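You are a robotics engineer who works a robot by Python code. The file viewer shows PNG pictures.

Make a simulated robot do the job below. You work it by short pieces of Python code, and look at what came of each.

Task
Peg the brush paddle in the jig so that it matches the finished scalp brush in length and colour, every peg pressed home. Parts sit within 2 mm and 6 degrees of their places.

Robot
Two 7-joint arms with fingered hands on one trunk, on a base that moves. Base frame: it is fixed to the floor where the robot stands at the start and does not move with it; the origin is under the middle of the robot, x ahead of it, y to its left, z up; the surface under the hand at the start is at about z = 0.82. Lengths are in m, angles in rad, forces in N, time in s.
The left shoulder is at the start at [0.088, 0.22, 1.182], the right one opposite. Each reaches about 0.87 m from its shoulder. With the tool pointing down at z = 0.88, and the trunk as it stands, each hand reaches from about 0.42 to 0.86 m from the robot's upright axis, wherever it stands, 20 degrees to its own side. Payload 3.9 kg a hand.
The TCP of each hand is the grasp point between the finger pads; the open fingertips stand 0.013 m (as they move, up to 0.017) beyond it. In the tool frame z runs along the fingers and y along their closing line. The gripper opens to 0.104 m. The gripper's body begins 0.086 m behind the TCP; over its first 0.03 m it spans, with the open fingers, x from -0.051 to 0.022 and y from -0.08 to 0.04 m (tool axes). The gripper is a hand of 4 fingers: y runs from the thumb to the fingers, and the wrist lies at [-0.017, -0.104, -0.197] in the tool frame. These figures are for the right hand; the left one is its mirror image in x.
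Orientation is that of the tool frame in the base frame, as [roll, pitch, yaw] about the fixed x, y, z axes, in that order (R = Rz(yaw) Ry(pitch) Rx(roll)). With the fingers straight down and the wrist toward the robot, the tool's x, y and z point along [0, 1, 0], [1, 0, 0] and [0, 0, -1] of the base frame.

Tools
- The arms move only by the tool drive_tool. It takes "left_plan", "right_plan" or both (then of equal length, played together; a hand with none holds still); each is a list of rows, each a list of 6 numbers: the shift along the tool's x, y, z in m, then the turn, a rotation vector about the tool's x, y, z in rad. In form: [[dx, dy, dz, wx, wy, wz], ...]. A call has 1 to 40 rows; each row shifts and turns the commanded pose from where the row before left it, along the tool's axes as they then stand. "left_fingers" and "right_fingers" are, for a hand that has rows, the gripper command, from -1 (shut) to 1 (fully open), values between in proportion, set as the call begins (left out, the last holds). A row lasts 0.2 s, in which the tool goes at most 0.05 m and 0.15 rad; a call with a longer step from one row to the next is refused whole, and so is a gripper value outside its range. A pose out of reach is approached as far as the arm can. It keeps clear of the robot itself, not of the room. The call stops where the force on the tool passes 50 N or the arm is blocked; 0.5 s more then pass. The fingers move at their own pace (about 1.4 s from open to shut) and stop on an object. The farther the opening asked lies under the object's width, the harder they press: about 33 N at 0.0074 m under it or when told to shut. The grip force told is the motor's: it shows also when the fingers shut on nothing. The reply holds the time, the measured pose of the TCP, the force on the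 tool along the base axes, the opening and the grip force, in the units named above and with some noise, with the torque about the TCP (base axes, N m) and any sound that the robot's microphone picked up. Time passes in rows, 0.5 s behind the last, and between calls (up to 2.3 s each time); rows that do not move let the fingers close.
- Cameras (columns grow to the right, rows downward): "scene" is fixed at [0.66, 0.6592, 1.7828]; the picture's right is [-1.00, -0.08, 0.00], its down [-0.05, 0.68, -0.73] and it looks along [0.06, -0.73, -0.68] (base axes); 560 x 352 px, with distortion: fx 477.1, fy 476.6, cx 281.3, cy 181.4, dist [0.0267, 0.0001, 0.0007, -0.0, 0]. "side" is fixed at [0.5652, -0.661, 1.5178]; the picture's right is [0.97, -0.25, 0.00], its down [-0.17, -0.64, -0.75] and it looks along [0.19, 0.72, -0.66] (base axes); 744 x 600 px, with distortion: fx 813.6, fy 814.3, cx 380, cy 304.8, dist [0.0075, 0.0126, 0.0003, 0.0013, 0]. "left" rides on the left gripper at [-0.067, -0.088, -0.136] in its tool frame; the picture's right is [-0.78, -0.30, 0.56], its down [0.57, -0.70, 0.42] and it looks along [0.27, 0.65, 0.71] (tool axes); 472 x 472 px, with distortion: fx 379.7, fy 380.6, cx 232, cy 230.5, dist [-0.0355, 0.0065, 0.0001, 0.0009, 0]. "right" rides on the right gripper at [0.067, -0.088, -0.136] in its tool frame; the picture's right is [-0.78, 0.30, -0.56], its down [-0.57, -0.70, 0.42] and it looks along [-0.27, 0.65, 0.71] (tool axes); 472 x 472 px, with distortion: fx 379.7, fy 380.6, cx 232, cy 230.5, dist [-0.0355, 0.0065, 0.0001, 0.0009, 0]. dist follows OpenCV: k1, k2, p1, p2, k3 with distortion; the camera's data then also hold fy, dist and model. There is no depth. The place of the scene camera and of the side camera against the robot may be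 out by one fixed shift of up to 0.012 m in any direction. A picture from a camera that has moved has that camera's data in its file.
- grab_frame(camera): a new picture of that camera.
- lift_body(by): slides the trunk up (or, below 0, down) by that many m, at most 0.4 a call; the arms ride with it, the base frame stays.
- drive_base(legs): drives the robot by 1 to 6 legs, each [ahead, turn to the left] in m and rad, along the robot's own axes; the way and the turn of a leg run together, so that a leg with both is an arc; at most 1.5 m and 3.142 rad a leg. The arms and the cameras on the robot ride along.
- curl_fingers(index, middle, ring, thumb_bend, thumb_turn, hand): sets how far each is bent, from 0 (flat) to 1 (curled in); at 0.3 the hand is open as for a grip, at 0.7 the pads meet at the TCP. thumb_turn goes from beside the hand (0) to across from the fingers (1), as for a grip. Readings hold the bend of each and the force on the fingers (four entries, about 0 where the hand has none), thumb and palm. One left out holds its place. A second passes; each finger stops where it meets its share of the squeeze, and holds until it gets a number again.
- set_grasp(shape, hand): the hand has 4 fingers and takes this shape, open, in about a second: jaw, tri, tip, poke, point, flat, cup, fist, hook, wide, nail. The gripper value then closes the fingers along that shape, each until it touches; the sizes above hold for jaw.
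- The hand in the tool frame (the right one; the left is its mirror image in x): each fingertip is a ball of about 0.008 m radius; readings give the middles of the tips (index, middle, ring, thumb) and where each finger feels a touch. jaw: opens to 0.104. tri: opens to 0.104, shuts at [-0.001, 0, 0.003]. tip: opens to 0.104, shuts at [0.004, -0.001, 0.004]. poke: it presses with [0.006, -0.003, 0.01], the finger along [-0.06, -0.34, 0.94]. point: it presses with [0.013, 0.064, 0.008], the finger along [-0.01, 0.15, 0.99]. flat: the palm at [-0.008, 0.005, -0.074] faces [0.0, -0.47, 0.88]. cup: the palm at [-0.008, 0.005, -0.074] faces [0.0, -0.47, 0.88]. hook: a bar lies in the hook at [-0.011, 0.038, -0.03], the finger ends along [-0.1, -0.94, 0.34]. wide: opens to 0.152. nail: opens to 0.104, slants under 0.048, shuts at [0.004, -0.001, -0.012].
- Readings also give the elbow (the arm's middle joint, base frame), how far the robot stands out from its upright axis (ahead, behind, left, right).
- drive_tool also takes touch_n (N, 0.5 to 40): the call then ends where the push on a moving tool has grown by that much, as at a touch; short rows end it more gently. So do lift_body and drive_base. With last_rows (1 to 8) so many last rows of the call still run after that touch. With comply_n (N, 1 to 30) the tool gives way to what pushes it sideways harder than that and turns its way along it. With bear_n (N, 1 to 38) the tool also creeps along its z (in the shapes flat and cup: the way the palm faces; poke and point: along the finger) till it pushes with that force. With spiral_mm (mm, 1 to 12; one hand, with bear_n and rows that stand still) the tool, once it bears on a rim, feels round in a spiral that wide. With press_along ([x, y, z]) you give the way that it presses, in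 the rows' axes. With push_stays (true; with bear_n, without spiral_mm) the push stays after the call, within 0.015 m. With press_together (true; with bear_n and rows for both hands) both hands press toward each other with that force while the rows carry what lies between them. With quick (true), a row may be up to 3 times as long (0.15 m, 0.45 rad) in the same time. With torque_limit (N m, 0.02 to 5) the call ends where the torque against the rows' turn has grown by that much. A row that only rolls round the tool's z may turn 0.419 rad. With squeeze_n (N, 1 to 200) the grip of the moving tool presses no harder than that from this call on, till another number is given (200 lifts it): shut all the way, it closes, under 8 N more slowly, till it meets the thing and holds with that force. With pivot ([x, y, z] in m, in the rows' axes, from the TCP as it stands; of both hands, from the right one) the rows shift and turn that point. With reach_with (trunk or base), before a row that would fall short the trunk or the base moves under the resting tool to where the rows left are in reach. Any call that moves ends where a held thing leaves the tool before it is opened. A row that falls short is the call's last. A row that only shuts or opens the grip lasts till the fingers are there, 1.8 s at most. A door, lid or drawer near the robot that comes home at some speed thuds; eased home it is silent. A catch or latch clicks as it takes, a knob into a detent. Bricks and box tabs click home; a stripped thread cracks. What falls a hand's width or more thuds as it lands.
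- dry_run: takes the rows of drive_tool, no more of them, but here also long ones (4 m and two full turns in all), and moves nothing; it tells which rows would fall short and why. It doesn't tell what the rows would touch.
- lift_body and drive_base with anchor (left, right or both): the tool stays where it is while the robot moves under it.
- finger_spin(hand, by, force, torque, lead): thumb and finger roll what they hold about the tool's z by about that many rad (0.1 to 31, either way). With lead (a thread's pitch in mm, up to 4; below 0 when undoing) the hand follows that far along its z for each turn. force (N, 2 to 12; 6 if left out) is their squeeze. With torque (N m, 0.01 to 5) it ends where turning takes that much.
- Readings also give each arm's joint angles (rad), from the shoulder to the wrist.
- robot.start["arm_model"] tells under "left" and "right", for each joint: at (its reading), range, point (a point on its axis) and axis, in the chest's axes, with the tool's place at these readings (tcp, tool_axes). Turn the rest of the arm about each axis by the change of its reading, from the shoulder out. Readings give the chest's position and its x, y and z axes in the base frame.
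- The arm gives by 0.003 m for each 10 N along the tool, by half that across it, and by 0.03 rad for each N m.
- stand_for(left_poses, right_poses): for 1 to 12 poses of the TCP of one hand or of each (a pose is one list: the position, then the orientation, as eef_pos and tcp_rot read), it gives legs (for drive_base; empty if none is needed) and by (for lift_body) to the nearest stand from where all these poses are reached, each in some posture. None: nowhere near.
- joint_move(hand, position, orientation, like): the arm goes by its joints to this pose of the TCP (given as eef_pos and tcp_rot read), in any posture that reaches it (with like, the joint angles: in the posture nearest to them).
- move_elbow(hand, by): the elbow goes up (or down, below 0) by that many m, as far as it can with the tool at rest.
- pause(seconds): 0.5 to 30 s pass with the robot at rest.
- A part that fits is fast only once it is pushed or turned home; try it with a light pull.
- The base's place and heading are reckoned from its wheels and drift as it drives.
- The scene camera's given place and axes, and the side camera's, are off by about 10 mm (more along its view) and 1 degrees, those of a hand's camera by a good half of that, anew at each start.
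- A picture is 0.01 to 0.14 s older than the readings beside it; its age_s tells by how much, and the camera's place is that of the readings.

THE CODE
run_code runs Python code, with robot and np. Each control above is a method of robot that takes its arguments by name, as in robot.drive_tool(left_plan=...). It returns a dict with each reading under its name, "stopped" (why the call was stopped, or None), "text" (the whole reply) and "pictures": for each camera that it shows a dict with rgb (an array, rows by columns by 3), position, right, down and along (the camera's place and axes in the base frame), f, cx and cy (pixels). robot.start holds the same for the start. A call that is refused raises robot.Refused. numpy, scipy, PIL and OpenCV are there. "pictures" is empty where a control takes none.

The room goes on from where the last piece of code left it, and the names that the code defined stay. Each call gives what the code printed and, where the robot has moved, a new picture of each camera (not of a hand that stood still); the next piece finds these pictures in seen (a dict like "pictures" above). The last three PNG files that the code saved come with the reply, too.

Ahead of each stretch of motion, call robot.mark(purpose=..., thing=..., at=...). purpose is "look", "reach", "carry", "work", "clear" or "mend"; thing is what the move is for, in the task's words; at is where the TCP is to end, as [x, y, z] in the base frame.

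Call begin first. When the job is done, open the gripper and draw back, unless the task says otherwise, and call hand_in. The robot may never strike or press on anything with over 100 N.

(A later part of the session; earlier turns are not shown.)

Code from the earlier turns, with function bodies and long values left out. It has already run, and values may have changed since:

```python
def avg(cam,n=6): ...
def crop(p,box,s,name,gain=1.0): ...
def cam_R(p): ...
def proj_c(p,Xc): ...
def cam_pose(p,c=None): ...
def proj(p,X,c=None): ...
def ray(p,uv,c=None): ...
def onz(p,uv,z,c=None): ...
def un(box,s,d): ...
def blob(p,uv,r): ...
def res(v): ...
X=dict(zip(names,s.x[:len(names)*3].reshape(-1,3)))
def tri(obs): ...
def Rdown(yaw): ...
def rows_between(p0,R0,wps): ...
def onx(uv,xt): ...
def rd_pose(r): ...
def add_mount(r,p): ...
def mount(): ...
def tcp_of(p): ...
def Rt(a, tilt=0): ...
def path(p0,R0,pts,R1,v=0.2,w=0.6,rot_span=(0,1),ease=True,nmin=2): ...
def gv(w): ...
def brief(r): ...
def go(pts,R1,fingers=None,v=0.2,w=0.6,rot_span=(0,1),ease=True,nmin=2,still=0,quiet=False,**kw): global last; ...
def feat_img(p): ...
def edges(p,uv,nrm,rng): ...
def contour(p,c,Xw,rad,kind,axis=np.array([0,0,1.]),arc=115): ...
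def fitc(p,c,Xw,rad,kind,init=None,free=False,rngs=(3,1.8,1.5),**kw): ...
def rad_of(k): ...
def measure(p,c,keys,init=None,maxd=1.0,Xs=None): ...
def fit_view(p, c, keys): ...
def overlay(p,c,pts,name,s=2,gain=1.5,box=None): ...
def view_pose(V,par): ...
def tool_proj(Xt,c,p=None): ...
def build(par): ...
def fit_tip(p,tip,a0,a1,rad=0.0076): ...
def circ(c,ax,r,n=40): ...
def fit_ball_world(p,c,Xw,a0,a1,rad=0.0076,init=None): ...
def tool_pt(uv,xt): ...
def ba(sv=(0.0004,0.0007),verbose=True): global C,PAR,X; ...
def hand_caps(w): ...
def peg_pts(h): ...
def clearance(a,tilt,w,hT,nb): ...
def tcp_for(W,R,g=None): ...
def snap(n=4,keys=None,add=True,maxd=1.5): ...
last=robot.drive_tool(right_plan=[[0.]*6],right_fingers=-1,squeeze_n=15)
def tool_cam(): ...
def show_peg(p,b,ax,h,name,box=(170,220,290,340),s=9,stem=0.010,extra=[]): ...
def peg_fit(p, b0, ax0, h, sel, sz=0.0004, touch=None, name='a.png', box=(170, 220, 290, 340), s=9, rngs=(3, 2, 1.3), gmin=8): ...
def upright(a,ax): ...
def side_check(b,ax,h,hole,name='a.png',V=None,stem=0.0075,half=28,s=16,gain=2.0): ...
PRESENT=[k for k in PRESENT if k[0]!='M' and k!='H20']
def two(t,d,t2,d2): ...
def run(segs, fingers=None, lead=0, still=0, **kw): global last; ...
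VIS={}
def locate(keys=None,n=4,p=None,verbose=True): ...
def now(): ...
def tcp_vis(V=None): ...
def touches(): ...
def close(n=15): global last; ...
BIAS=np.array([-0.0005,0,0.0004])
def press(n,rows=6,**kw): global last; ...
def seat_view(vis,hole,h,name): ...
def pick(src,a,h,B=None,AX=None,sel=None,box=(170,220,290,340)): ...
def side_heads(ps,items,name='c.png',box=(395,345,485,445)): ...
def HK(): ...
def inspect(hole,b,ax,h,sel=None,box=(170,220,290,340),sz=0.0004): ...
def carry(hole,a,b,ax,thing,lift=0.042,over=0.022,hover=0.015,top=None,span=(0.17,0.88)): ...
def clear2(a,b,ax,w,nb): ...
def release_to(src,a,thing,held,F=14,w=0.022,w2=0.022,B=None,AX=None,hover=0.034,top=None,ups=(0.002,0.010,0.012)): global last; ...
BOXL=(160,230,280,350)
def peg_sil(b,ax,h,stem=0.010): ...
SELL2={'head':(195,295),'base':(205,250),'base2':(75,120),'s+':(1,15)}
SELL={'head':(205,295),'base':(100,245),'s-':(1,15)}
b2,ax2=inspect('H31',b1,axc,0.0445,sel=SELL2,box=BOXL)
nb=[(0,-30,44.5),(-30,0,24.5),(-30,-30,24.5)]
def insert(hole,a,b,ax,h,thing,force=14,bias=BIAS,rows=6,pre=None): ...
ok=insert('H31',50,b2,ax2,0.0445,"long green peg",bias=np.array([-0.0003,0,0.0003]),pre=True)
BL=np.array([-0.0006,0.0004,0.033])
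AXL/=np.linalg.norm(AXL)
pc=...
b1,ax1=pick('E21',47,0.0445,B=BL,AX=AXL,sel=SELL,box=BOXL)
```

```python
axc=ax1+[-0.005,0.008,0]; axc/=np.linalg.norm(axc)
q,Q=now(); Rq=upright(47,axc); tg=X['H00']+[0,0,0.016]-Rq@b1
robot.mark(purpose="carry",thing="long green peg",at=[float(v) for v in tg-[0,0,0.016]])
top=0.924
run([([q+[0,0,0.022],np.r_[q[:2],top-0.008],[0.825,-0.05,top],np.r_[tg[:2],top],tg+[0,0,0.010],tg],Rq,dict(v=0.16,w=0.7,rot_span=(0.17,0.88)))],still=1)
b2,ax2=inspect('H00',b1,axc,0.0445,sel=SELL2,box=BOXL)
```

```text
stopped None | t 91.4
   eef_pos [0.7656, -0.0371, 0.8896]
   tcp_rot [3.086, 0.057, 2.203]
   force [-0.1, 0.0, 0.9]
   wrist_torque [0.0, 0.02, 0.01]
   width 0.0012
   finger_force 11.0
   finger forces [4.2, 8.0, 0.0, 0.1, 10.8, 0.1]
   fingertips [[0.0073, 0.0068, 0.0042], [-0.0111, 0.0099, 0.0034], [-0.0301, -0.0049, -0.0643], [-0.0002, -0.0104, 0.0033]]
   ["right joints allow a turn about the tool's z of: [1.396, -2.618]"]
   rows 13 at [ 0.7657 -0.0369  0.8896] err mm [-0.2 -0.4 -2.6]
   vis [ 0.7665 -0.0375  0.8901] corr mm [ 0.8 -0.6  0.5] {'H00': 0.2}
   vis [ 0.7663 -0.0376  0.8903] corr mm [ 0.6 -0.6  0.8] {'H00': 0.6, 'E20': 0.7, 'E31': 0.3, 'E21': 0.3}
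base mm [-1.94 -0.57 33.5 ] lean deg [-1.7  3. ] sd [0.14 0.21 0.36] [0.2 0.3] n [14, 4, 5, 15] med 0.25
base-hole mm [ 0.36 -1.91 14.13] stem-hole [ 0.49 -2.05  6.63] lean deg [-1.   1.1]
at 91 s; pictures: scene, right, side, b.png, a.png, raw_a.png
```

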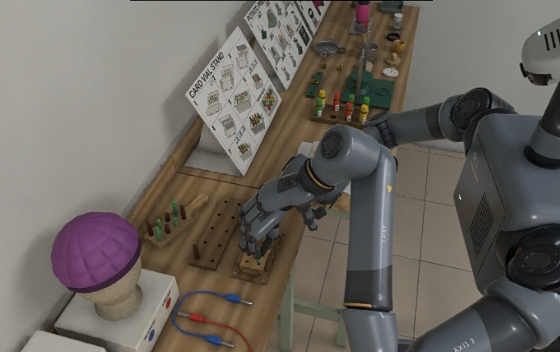

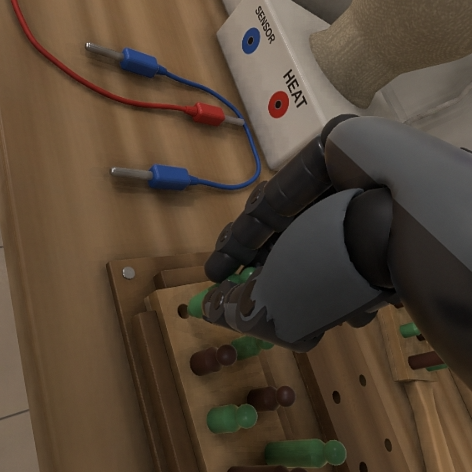

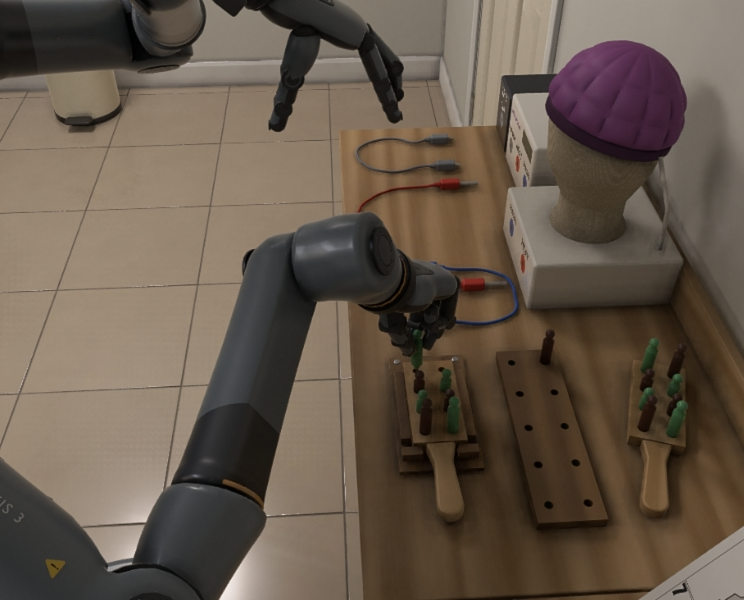

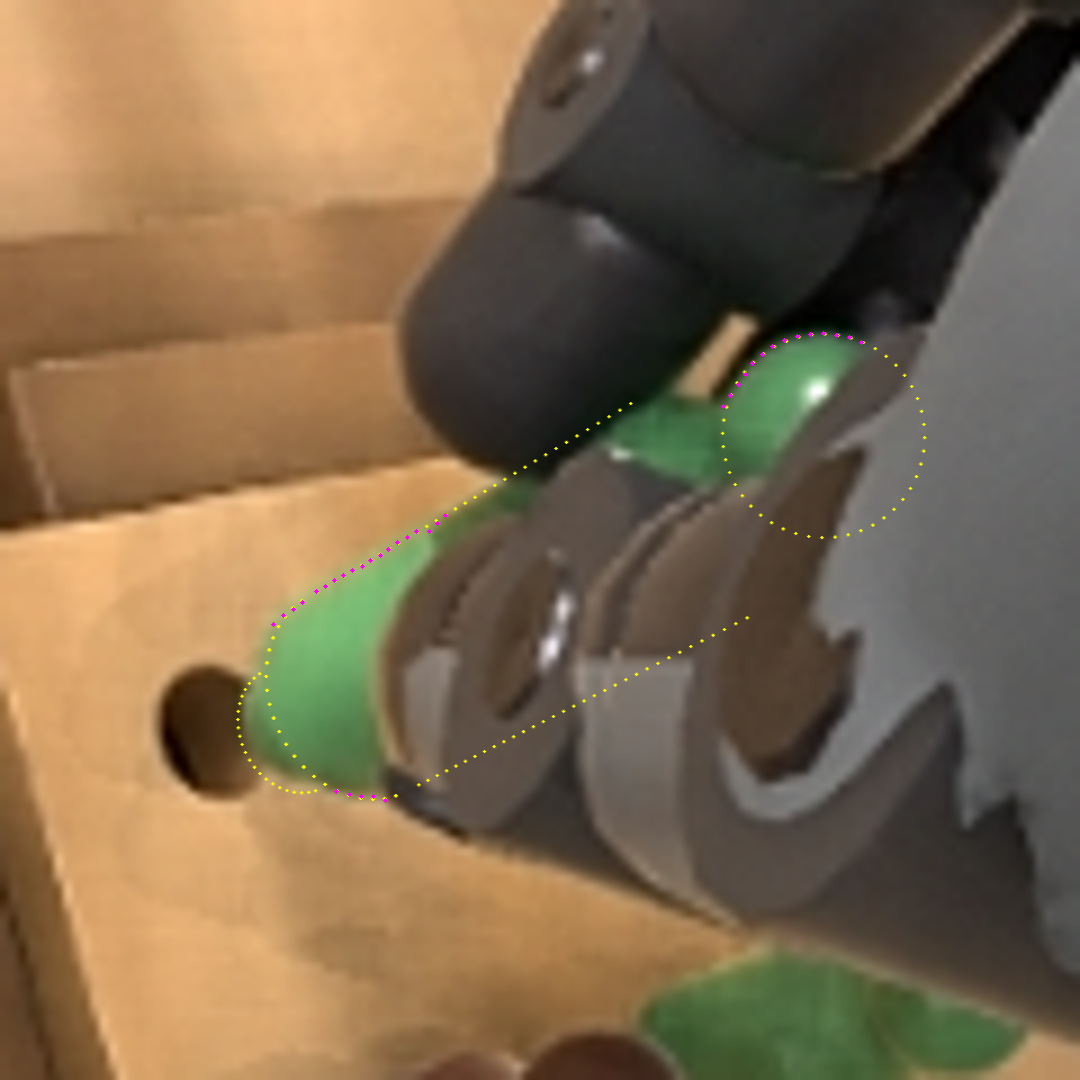

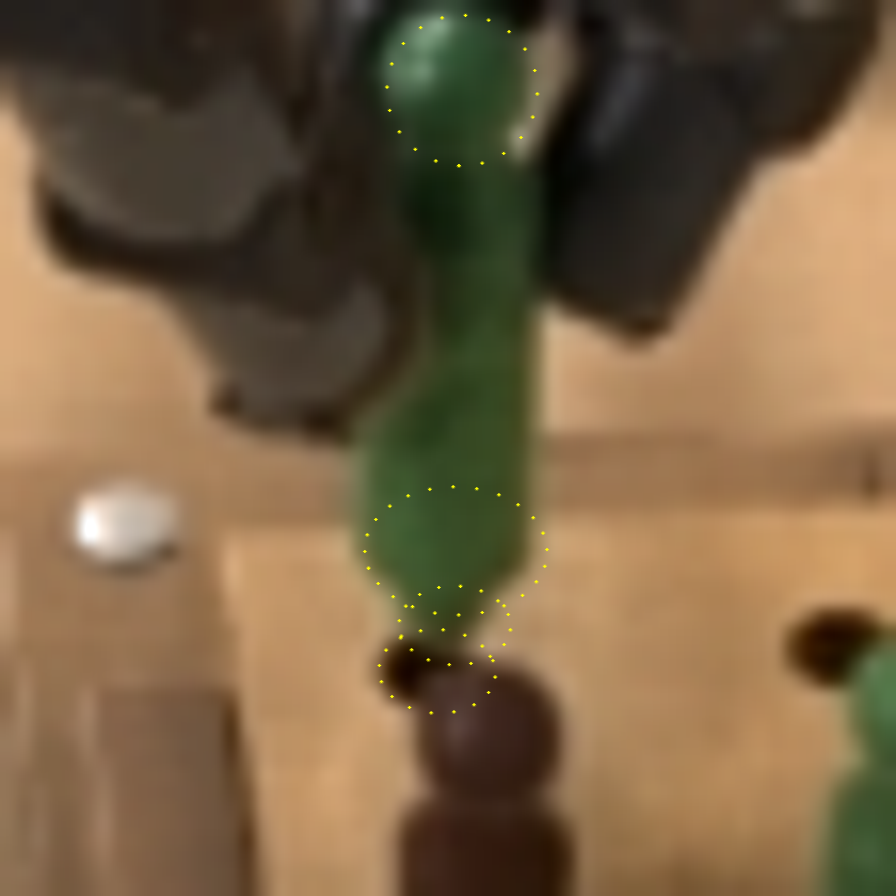

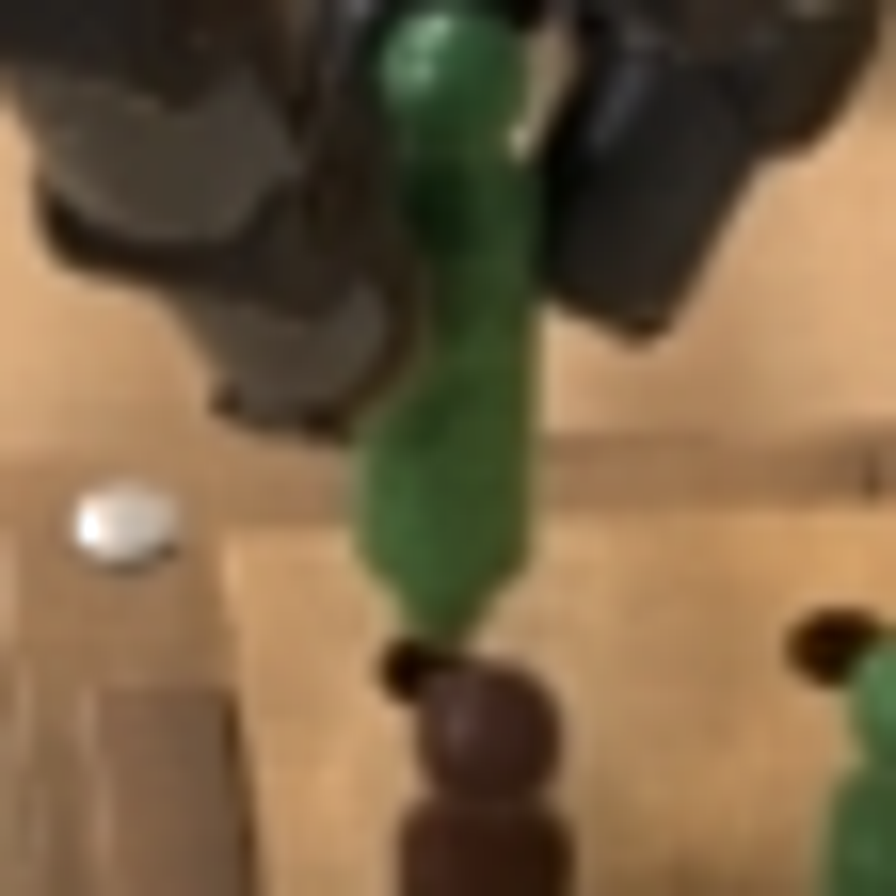

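```python
ok=insert('H00',47,b2,ax2,0.0445,"long green peg",bias=np.array([-0.0007,0,0.0006]),pre=True); print(ok)
crop(VIS['p'],(130,220,310,400),5,'a.png',2)
```

```text
stopped stopped in row 5 (right hand): the force on the tool changed by as much as was asked; the commanded pose now lies on the row's line, as far along as the tool got | t 93.1
   eef_pos [0.7662, -0.0362, 0.8813]
   tcp_rot [3.089, 0.027, 2.192]
   force [-0.7, -0.5, -0.5]
   wrist_torque [-0.01, 0.0, -0.01]
   width 0.0022
   finger_force 14.4
   finger forces [5.3, 9.7, 0.0, 0.0, 13.0, 0.0]
   fingertips [[0.0073, 0.0068, 0.0042], [-0.0111, 0.0099, 0.0034], [-0.0301, -0.0049, -0.0643], [-0.0002, -0.0104, 0.0033]]
   ["right joints allow a turn about the tool's z of: [1.396, -2.618]", "stopped in row 5 (right hand): the force on the tool changed by as much as was asked; the commanded pose now lies on the row's line, as far along as the tool got"]
   rows 5 at [ 0.7666 -0.0356  0.8815] err mm [-0.7  0.7  4.8]
   vis [ 0.7671 -0.0357  0.8819] corr mm [ 0.5 -0.1  0.4] {'E20': 0.4, 'E31': 0.2, 'E21': 0.3}
   base over hole mm [-0.2  0.6  6.3]
stopped None | t 94.5
   eef_pos [0.7678, -0.0348, 0.8748]
   tcp_rot [3.082, 0.027, 2.196]
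   force [-0.7, -0.8, 9.1]
   wrist_torque [-0.03, 0.01, 0.0]
   width 0.0033
   finger_force 14.3
   finger forces [6.1, 11.1, 0.0, 0.1, 15.7, 0.1]
   fingertips [[0.0066, 0.0063, 0.0042], [-0.0111, 0.0099, 0.0034], [-0.0301, -0.0049, -0.0643], [0.0002, -0.0104, 0.0025]]
   ["right joints allow a turn about the tool's z of: [1.571, -2.618]", 'heard: snap']
   touch [[0.0033, 0.004, 0.0032], [-0.0092, 0.0054, 0.0027], None, [-0.0002, -0.0051, 0.0033]]
   vis [ 0.7674 -0.0346  0.8751] corr mm [-0.4  0.2  0.3] {'E20': 0.4, 'E10': 1.0, 'E31': 0.2, 'E21': 0.5}
   after press base mm [ 0.3  1.8 -0.5]
True
at 95 s; pictures: scene, right, side, a.png
```

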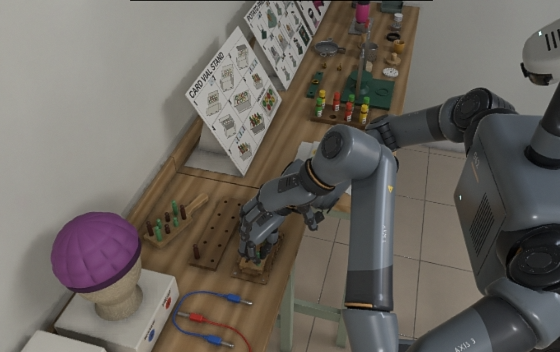

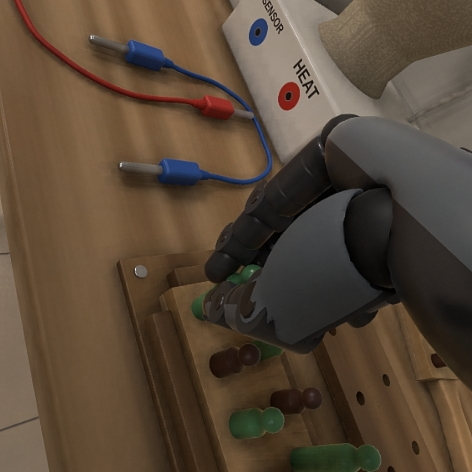

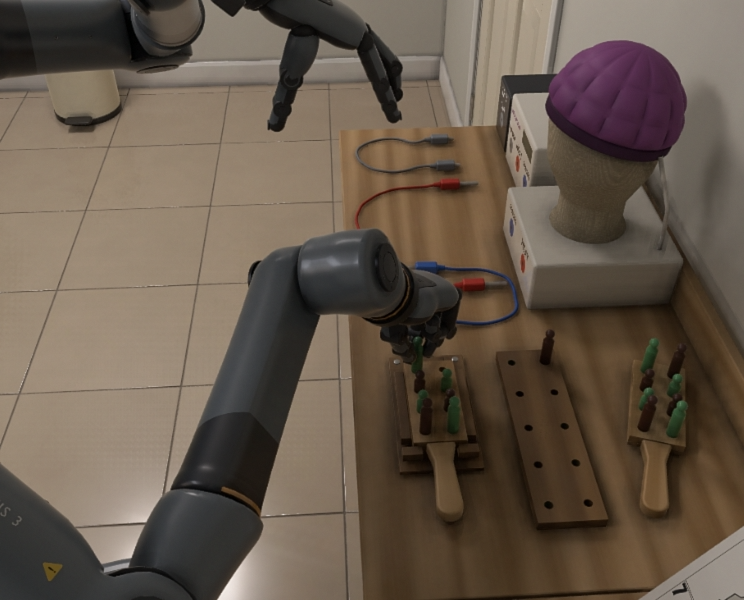

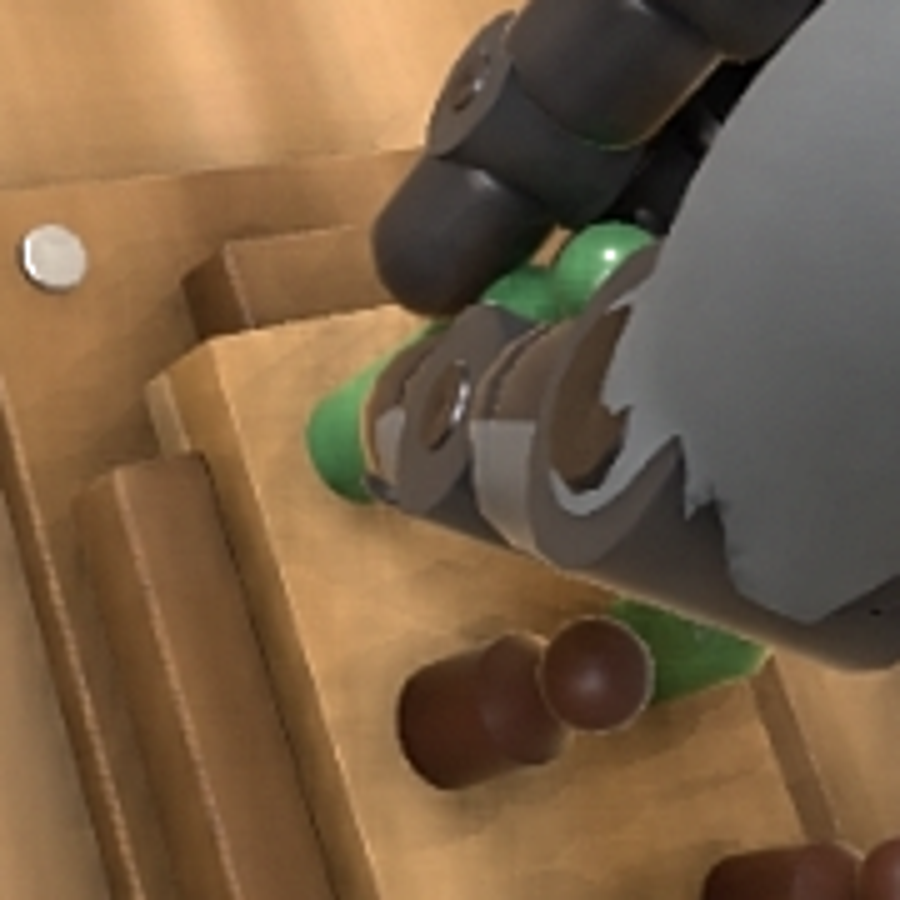

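```python
pc,Rp,tg=release_to('E01',50,"long brown peg in the rack","long green peg",w=0.022,B=BL,AX=AXL,ups=(0.002,0.012,0.015),hover=0.037)
seat_view(pc,'H00',0.0445,'c.png')
b1,ax1=pick('E01',50,0.0445,B=BL,AX=AXL,sel=SELL,box=BOXL)
ps=avg('side',8)
side_heads(ps,[('H00',.0445),('H10',.0245),('H11',.0245),('H20',.0245),('H21',.0245),('H30',.0445),('H31',.0445)],'b.png',(390,335,480,445))
```

```text
stopped None | t 95.8
   eef_pos [0.7675, -0.0361, 0.906]
   tcp_rot [3.088, 0.027, 2.194]
   force [1.0, 0.5, -0.3]
   wrist_torque [0.01, -0.01, -0.01]
   width 0.0205
   finger_force 0.2
   finger forces [0.1, 0.0, 0.1, 0.1, 0.0, 0.1]
   fingertips [[0.0077, 0.0182, 0.0035], [-0.0108, 0.019, 0.0035], [-0.0293, -0.0069, -0.0569], [-0.0003, -0.0199, 0.003]]
   ["right joints allow a turn about the tool's z of: [1.396, -2.618]"]
   vis [ 0.7678 -0.0344  0.9061] corr mm [ 0.1  0.4 -0.2] {'E20': 0.3, 'E31': 0.2, 'E21': 0.2}
stopped None | t 97.7
   eef_pos [0.9193, -0.0541, 0.9044]
   tcp_rot [3.082, 0.041, 2.252]
   force [-1.1, -0.3, 0.2]
   wrist_torque [0.0, 0.01, -0.03]
   width 0.0214
   finger_force 0.0
   finger forces [0.1, 0.0, 0.0, 0.0, 0.0, 0.0]
   fingertips [[0.008, 0.0193, 0.0042], [-0.0108, 0.019, 0.0035], [-0.0306, -0.007, -0.0537], [-0.0003, -0.0199, 0.003]]
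   ["right joints allow a turn about the tool's z of: [2.094, -0.873]"]
   rows 9 at [ 0.9195 -0.055   0.904 ] err mm [-1.1 -2.   0.1]
   vis [ 0.9185 -0.0544  0.9039] corr mm [-1.   0.6 -0. ] {'R01': 0.3, 'E11': 0.2, 'E10': 0.4, 'E00': 0.7}
stopped None | t 99.8
   eef_pos [0.9217, -0.0517, 0.8678]
   tcp_rot [3.082, 0.041, 2.252]
   force [-0.7, 0.2, 0.6]
   wrist_torque [0.01, 0.01, 0.0]
   width 0.0214
   finger_force 0.1
   finger forces [0.1, 0.1, 0.0, 0.1, 0.1, 0.0]
   fingertips [[0.008, 0.0193, 0.0042], [-0.0108, 0.019, 0.0035], [-0.0306, -0.007, -0.0537], [-0.0003, -0.0199, 0.003]]
   ["right joints allow a turn about the tool's z of: [1.92, -0.873]"]
   rows 5 at [ 0.9219 -0.0516  0.8672] err mm [1.3 1.3 0.4]
   vis [ 0.9216 -0.0517  0.8673] corr mm [-0.4 -0.   0. ] {'E11': 0.0, 'E10': 0.1, 'E00': 0.1}
   peg in tool mm [-0.9 -1.1 33.3] None
stopped None | t 101.1
   eef_pos [0.9221, -0.0519, 0.8679]
   tcp_rot [3.083, 0.042, 2.252]
   force [-0.4, -0.8, -0.8]
   wrist_torque [-0.02, -0.04, -0.01]
   width 0.0032
   finger_force 10.1
   finger forces [3.8, 6.5, 0.0, 0.1, 10.4, 0.0]
   fingertips [[0.0068, 0.0081, 0.0037], [-0.0108, 0.0094, 0.0043], [-0.031, -0.007, -0.0559], [0.0008, -0.0114, 0.003]]
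   ["right joints allow a turn about the tool's z of: [1.92, -0.873]"]
   touch [[0.0046, 0.0039, 0.0044], [-0.0074, 0.0049, 0.004], None, [-0.0013, -0.0054, 0.003]]
   vis [ 0.9218 -0.0519  0.8674] corr mm [-0.5 -0.   0.1] {'E11': 0.0, 'E10': 0.2, 'E00': 0.3}
    [-0.6 -1.1 33.4] [-0.0416  0.0586 -0.9974]
base mm [-0.57 -1.12 33.67] lean deg [-2.4  3.5] sd [0.15 0.23 0.44] [0.2 0.3] n [10, 19, 15] med 0.58
Traceback (most recent call last):
  File "code58", line 6, in <module>
    side_heads(ps,[('H00',.0445),('H10',.0245),('H11',.0245),('H20',.0245),('H21',.0245),('H30',.0445),('H31',.0445)],'b.png',(390,335,480,445))
    ~~~~~~~~~~^^^^^^^^^^^^^^^^^^^^^^^^^^^^^^^^^^^^^^^^^^^^^^^^^^^^^^^^^^^^^^^^^^^^^^^^^^^^^^^^^^^^^^^^^^^^^^^^^^^^^^^^^^^^^^^^^^^^^^^^^^^^^^^^^^
  File "code39", line 20, in side_heads
    Hh=X[k]+[0,0,h]; f=fitc(ps,C['side'],Hh,RH,'ball',free=True,rngs=(1.5,1.2,1.0)); print(k,np.round(f[0]-proj(ps,Hh,C['side'])[0],2),round(f[1]*1e3,2),round(f[2],2))
                                                                                                      ~^^^
TypeError: 'NoneType' object is not subscriptable
at 101 s; pictures: scene, right, side, c.png, a.png
```

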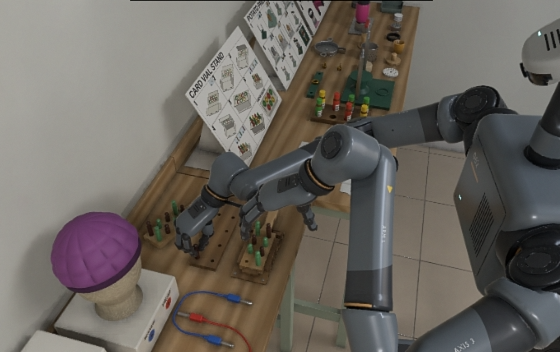

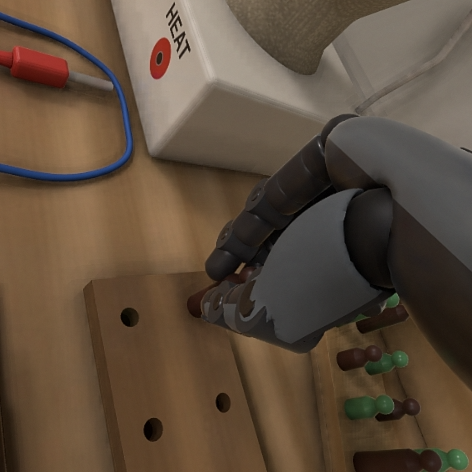

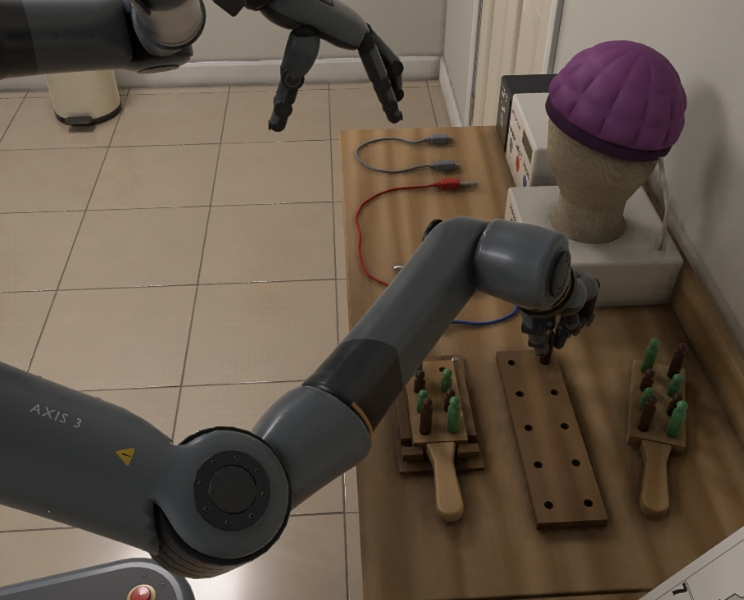

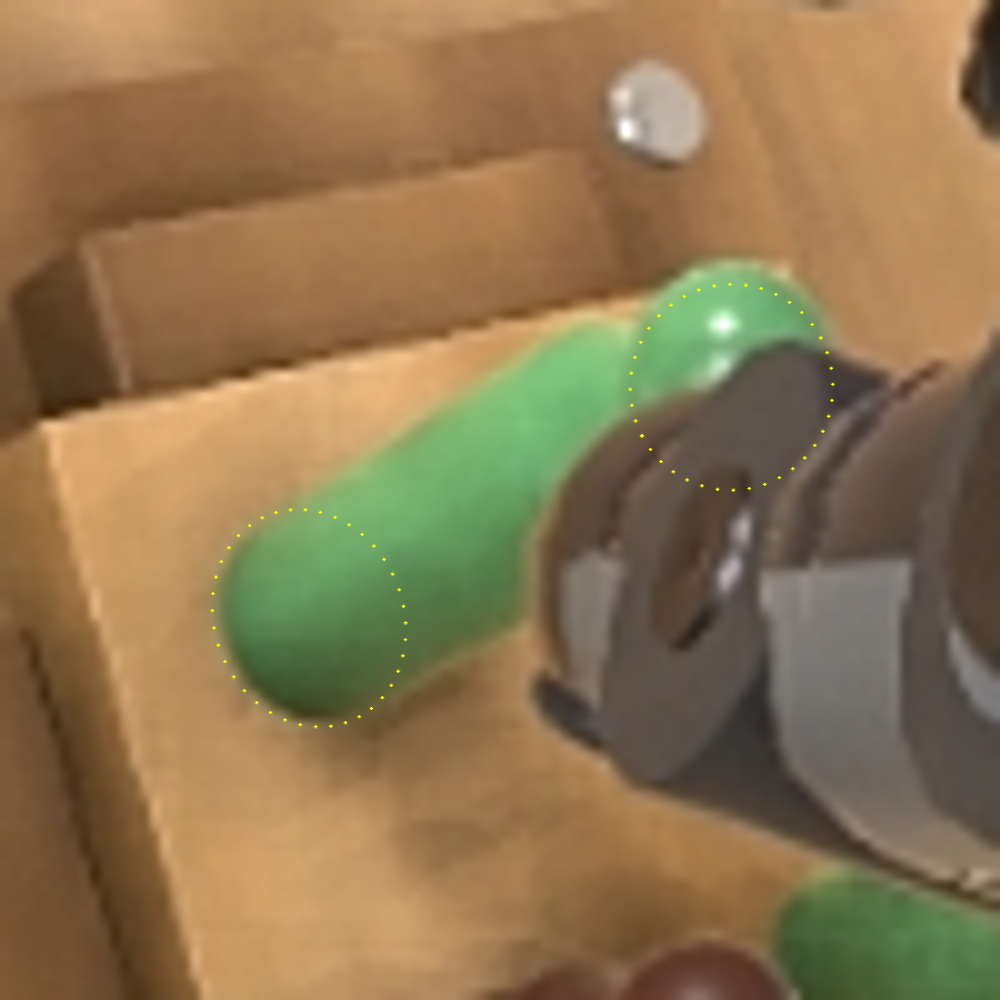

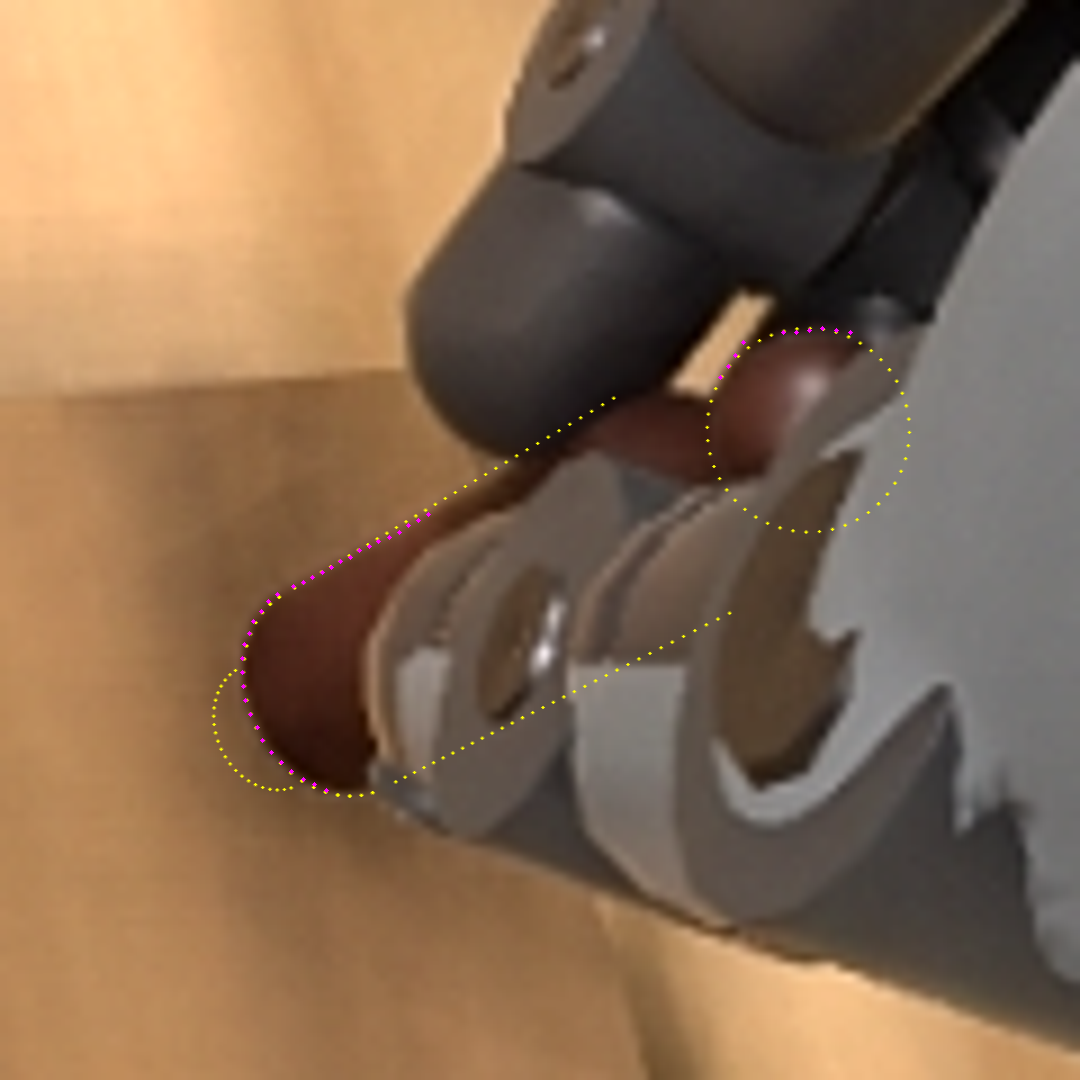

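```python
carry('H01',50,b1,ax1,"long brown peg",lift=0.042,over=0.02,hover=0.017)
b2,ax2=inspect('H01',b1,ax1,0.0445,sel=SELL2,box=BOXL)
```

```text
stopped None | t 103.5
   eef_pos [0.7968, -0.0437, 0.8911]
   tcp_rot [3.078, 0.043, 2.252]
   force [0.2, -0.4, -0.7]
   wrist_torque [0.02, -0.02, -0.03]
   width 0.0012
   finger_force 10.3
   finger forces [4.1, 7.9, 0.1, 0.0, 11.0, 0.0]
   fingertips [[0.0068, 0.0081, 0.0037], [-0.0111, 0.0085, 0.005], [-0.0298, -0.0035, -0.0655], [0.0008, -0.0114, 0.003]]
   ["right joints allow a turn about the tool's z of: [1.571, -2.793]"]
   rows 11 at [ 0.7971 -0.0428  0.8911] err mm [ 0.5 -0.1 -2.4]
   vis [ 0.7974 -0.0425  0.8913] corr mm [0.3 0.3 0.2] {'H01': 0.1}
   vis [ 0.7969 -0.0425  0.8921] corr mm [-0.3  0.3  1. ] {'H01': 0.4, 'E20': 0.5, 'E21': 0.1}
base mm [-0.73 -0.78 33.83] lean deg [-2.   2.3] sd [0.17 0.25 0.41] [0.2 0.3] n [11, 3, 6, 15] med 0.61
base-hole mm [ 0.73  0.32 15.48] stem-hole [0.91 0.39 7.98] lean deg [-1.4 -0.5]
at 103 s; pictures: scene, right, side, b.png, a.png, raw_a.png
```

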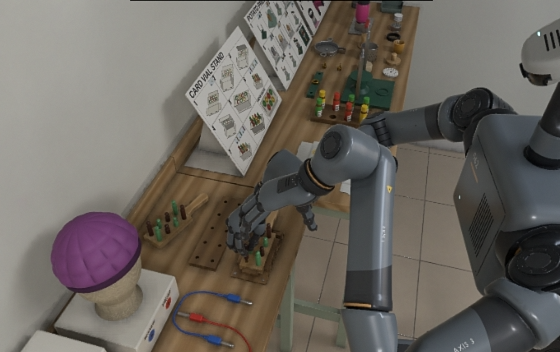

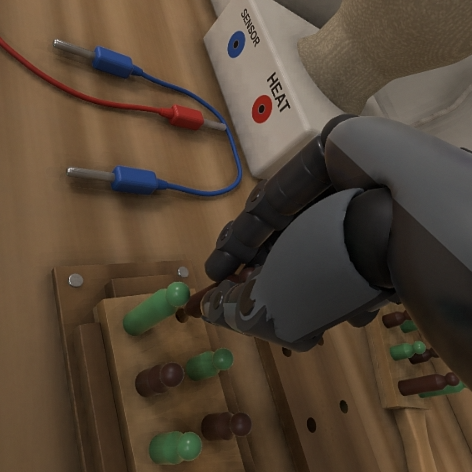

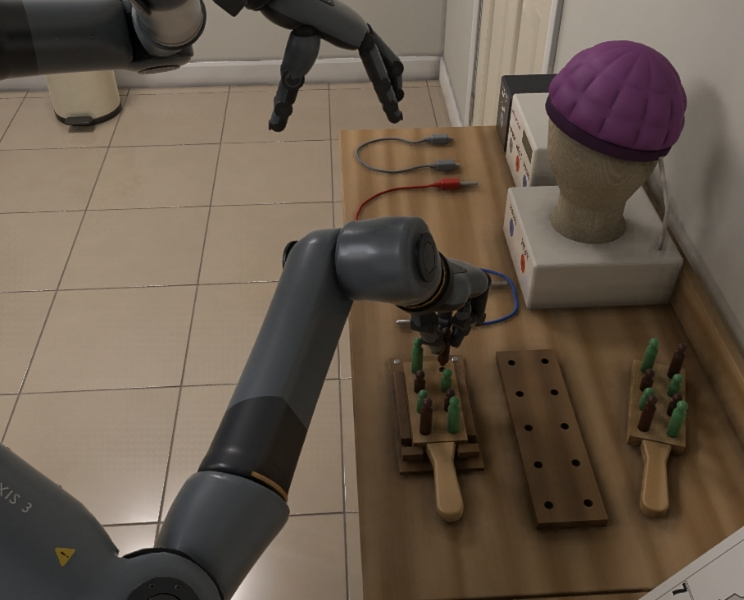

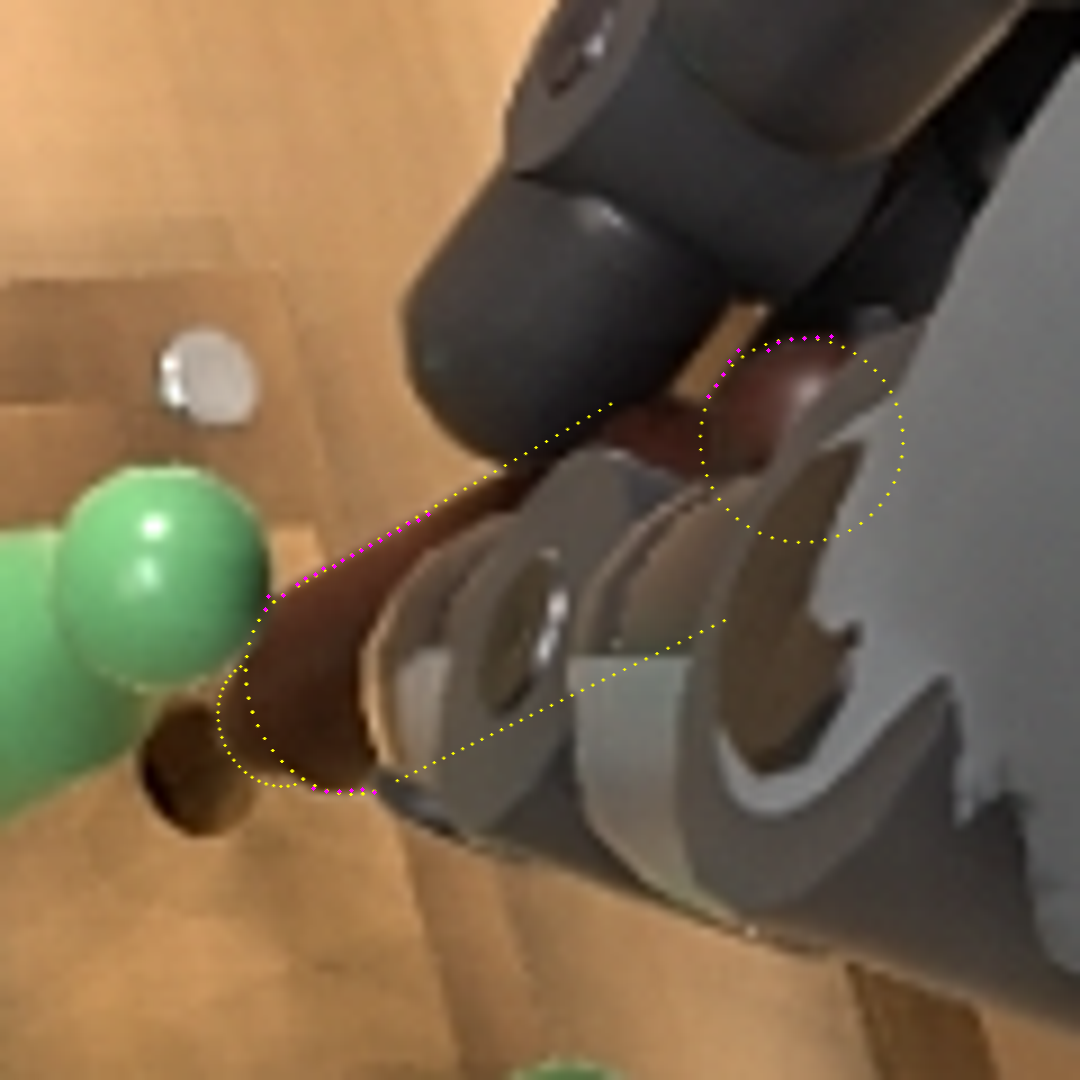

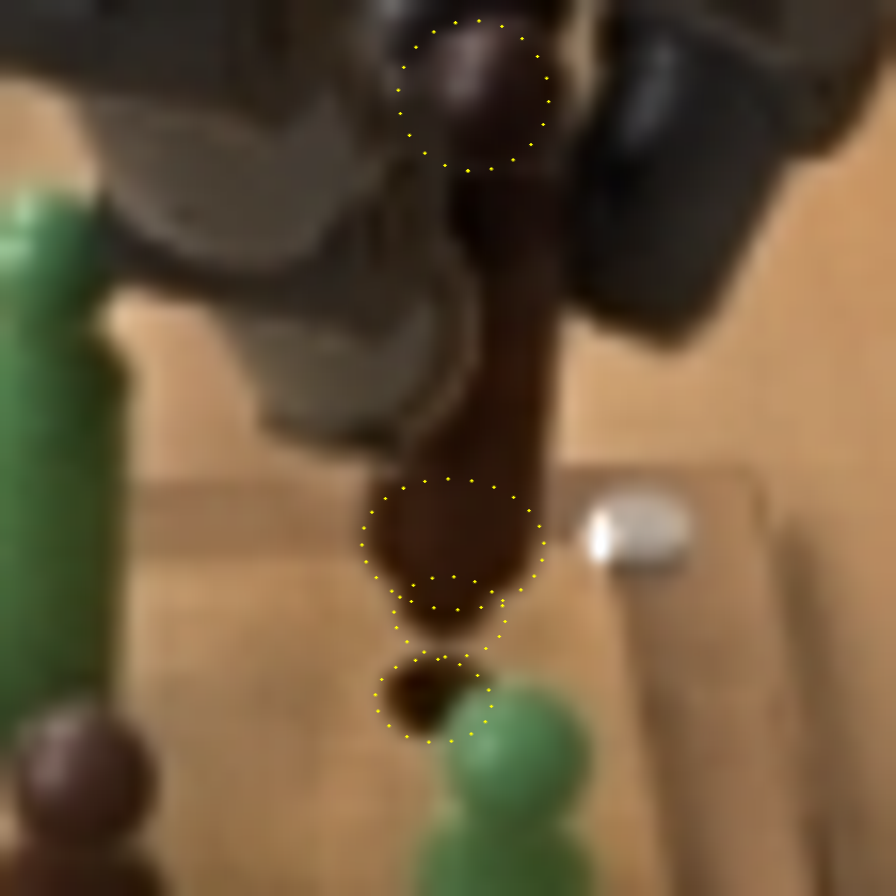

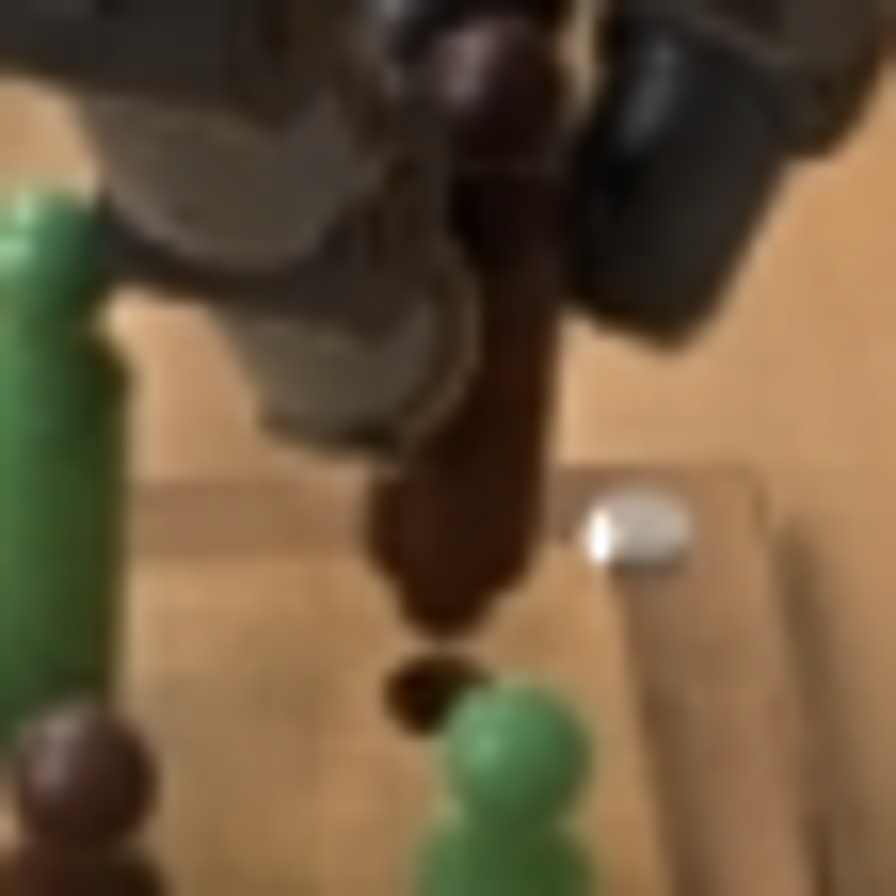

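```python
axm=0.3*ax2+0.7*ax1; axm/=np.linalg.norm(axm)
ok=insert('H01',50,b2,axm,0.0445,"long brown peg",bias=np.array([-0.0005,0,0.0005]),pre=True); print(ok)
crop(VIS['p'],(110,220,310,420),5,'a.png',2)
```

```text
stopped stopped in row 5 (right hand): the force on the tool changed by as much as was asked; the commanded pose now lies on the row's line, as far along as the tool got | t 105.2
   eef_pos [0.7981, -0.045, 0.8819]
   tcp_rot [3.08, 0.04, 2.254]
   force [0.0, 0.0, -0.5]
   wrist_torque [0.05, -0.01, 0.0]
   width 0.0014
   finger_force 13.4
   finger forces [5.4, 9.2, 0.1, 0.1, 12.8, 0.0]
   fingertips [[0.0067, 0.0065, 0.0037], [-0.0111, 0.0085, 0.005], [-0.0298, -0.0035, -0.0655], [0.0008, -0.0114, 0.003]]
   ["right joints allow a turn about the tool's z of: [1.745, -2.793]", "stopped in row 5 (right hand): the force on the tool changed by as much as was asked; the commanded pose now lies on the row's line, as far along as the tool got"]
   rows 5 at [ 0.7978 -0.0443  0.8819] err mm [ 0.9 -1.6  4.8]
   vis [ 0.7977 -0.0442  0.8821] corr mm [-0.1  0.2  0.2] {'E11': 0.5, 'E20': 0.1, 'E21': 0.4}
   base over hole mm [ 1.  -1.3  6. ]
stopped None | t 106.5
   eef_pos [0.7987, -0.0424, 0.876]
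   tcp_rot [3.07, 0.043, 2.255]
   force [-1.5, 0.7, 9.4]
   wrist_torque [-0.02, 0.06, 0.03]
   width 0.0016
   finger_force 15.4
   finger forces [6.4, 11.6, 0.0, 0.0, 17.7, 0.1]
   fingertips [[0.0067, 0.0065, 0.0037], [-0.0103, 0.0087, 0.0042], [-0.0298, -0.0035, -0.0655], [-0.0005, -0.011, 0.0022]]
   ["right joints allow a turn about the tool's z of: [1.745, -2.967]", 'heard: snap']
   touch [[0.0032, 0.0044, 0.0037], [-0.0079, 0.005, 0.0037], None, [-0.0018, -0.0048, 0.0027]]
   vis [ 0.7985 -0.0432  0.8757] corr mm [-0.3 -0.5  0.3] {'E11': 0.4, 'E20': 0.1, 'E21': 0.4}
   after press base mm [ 2.  -0.2 -0.5]
True
at 107 s; pictures: scene, right, side, a.png
```

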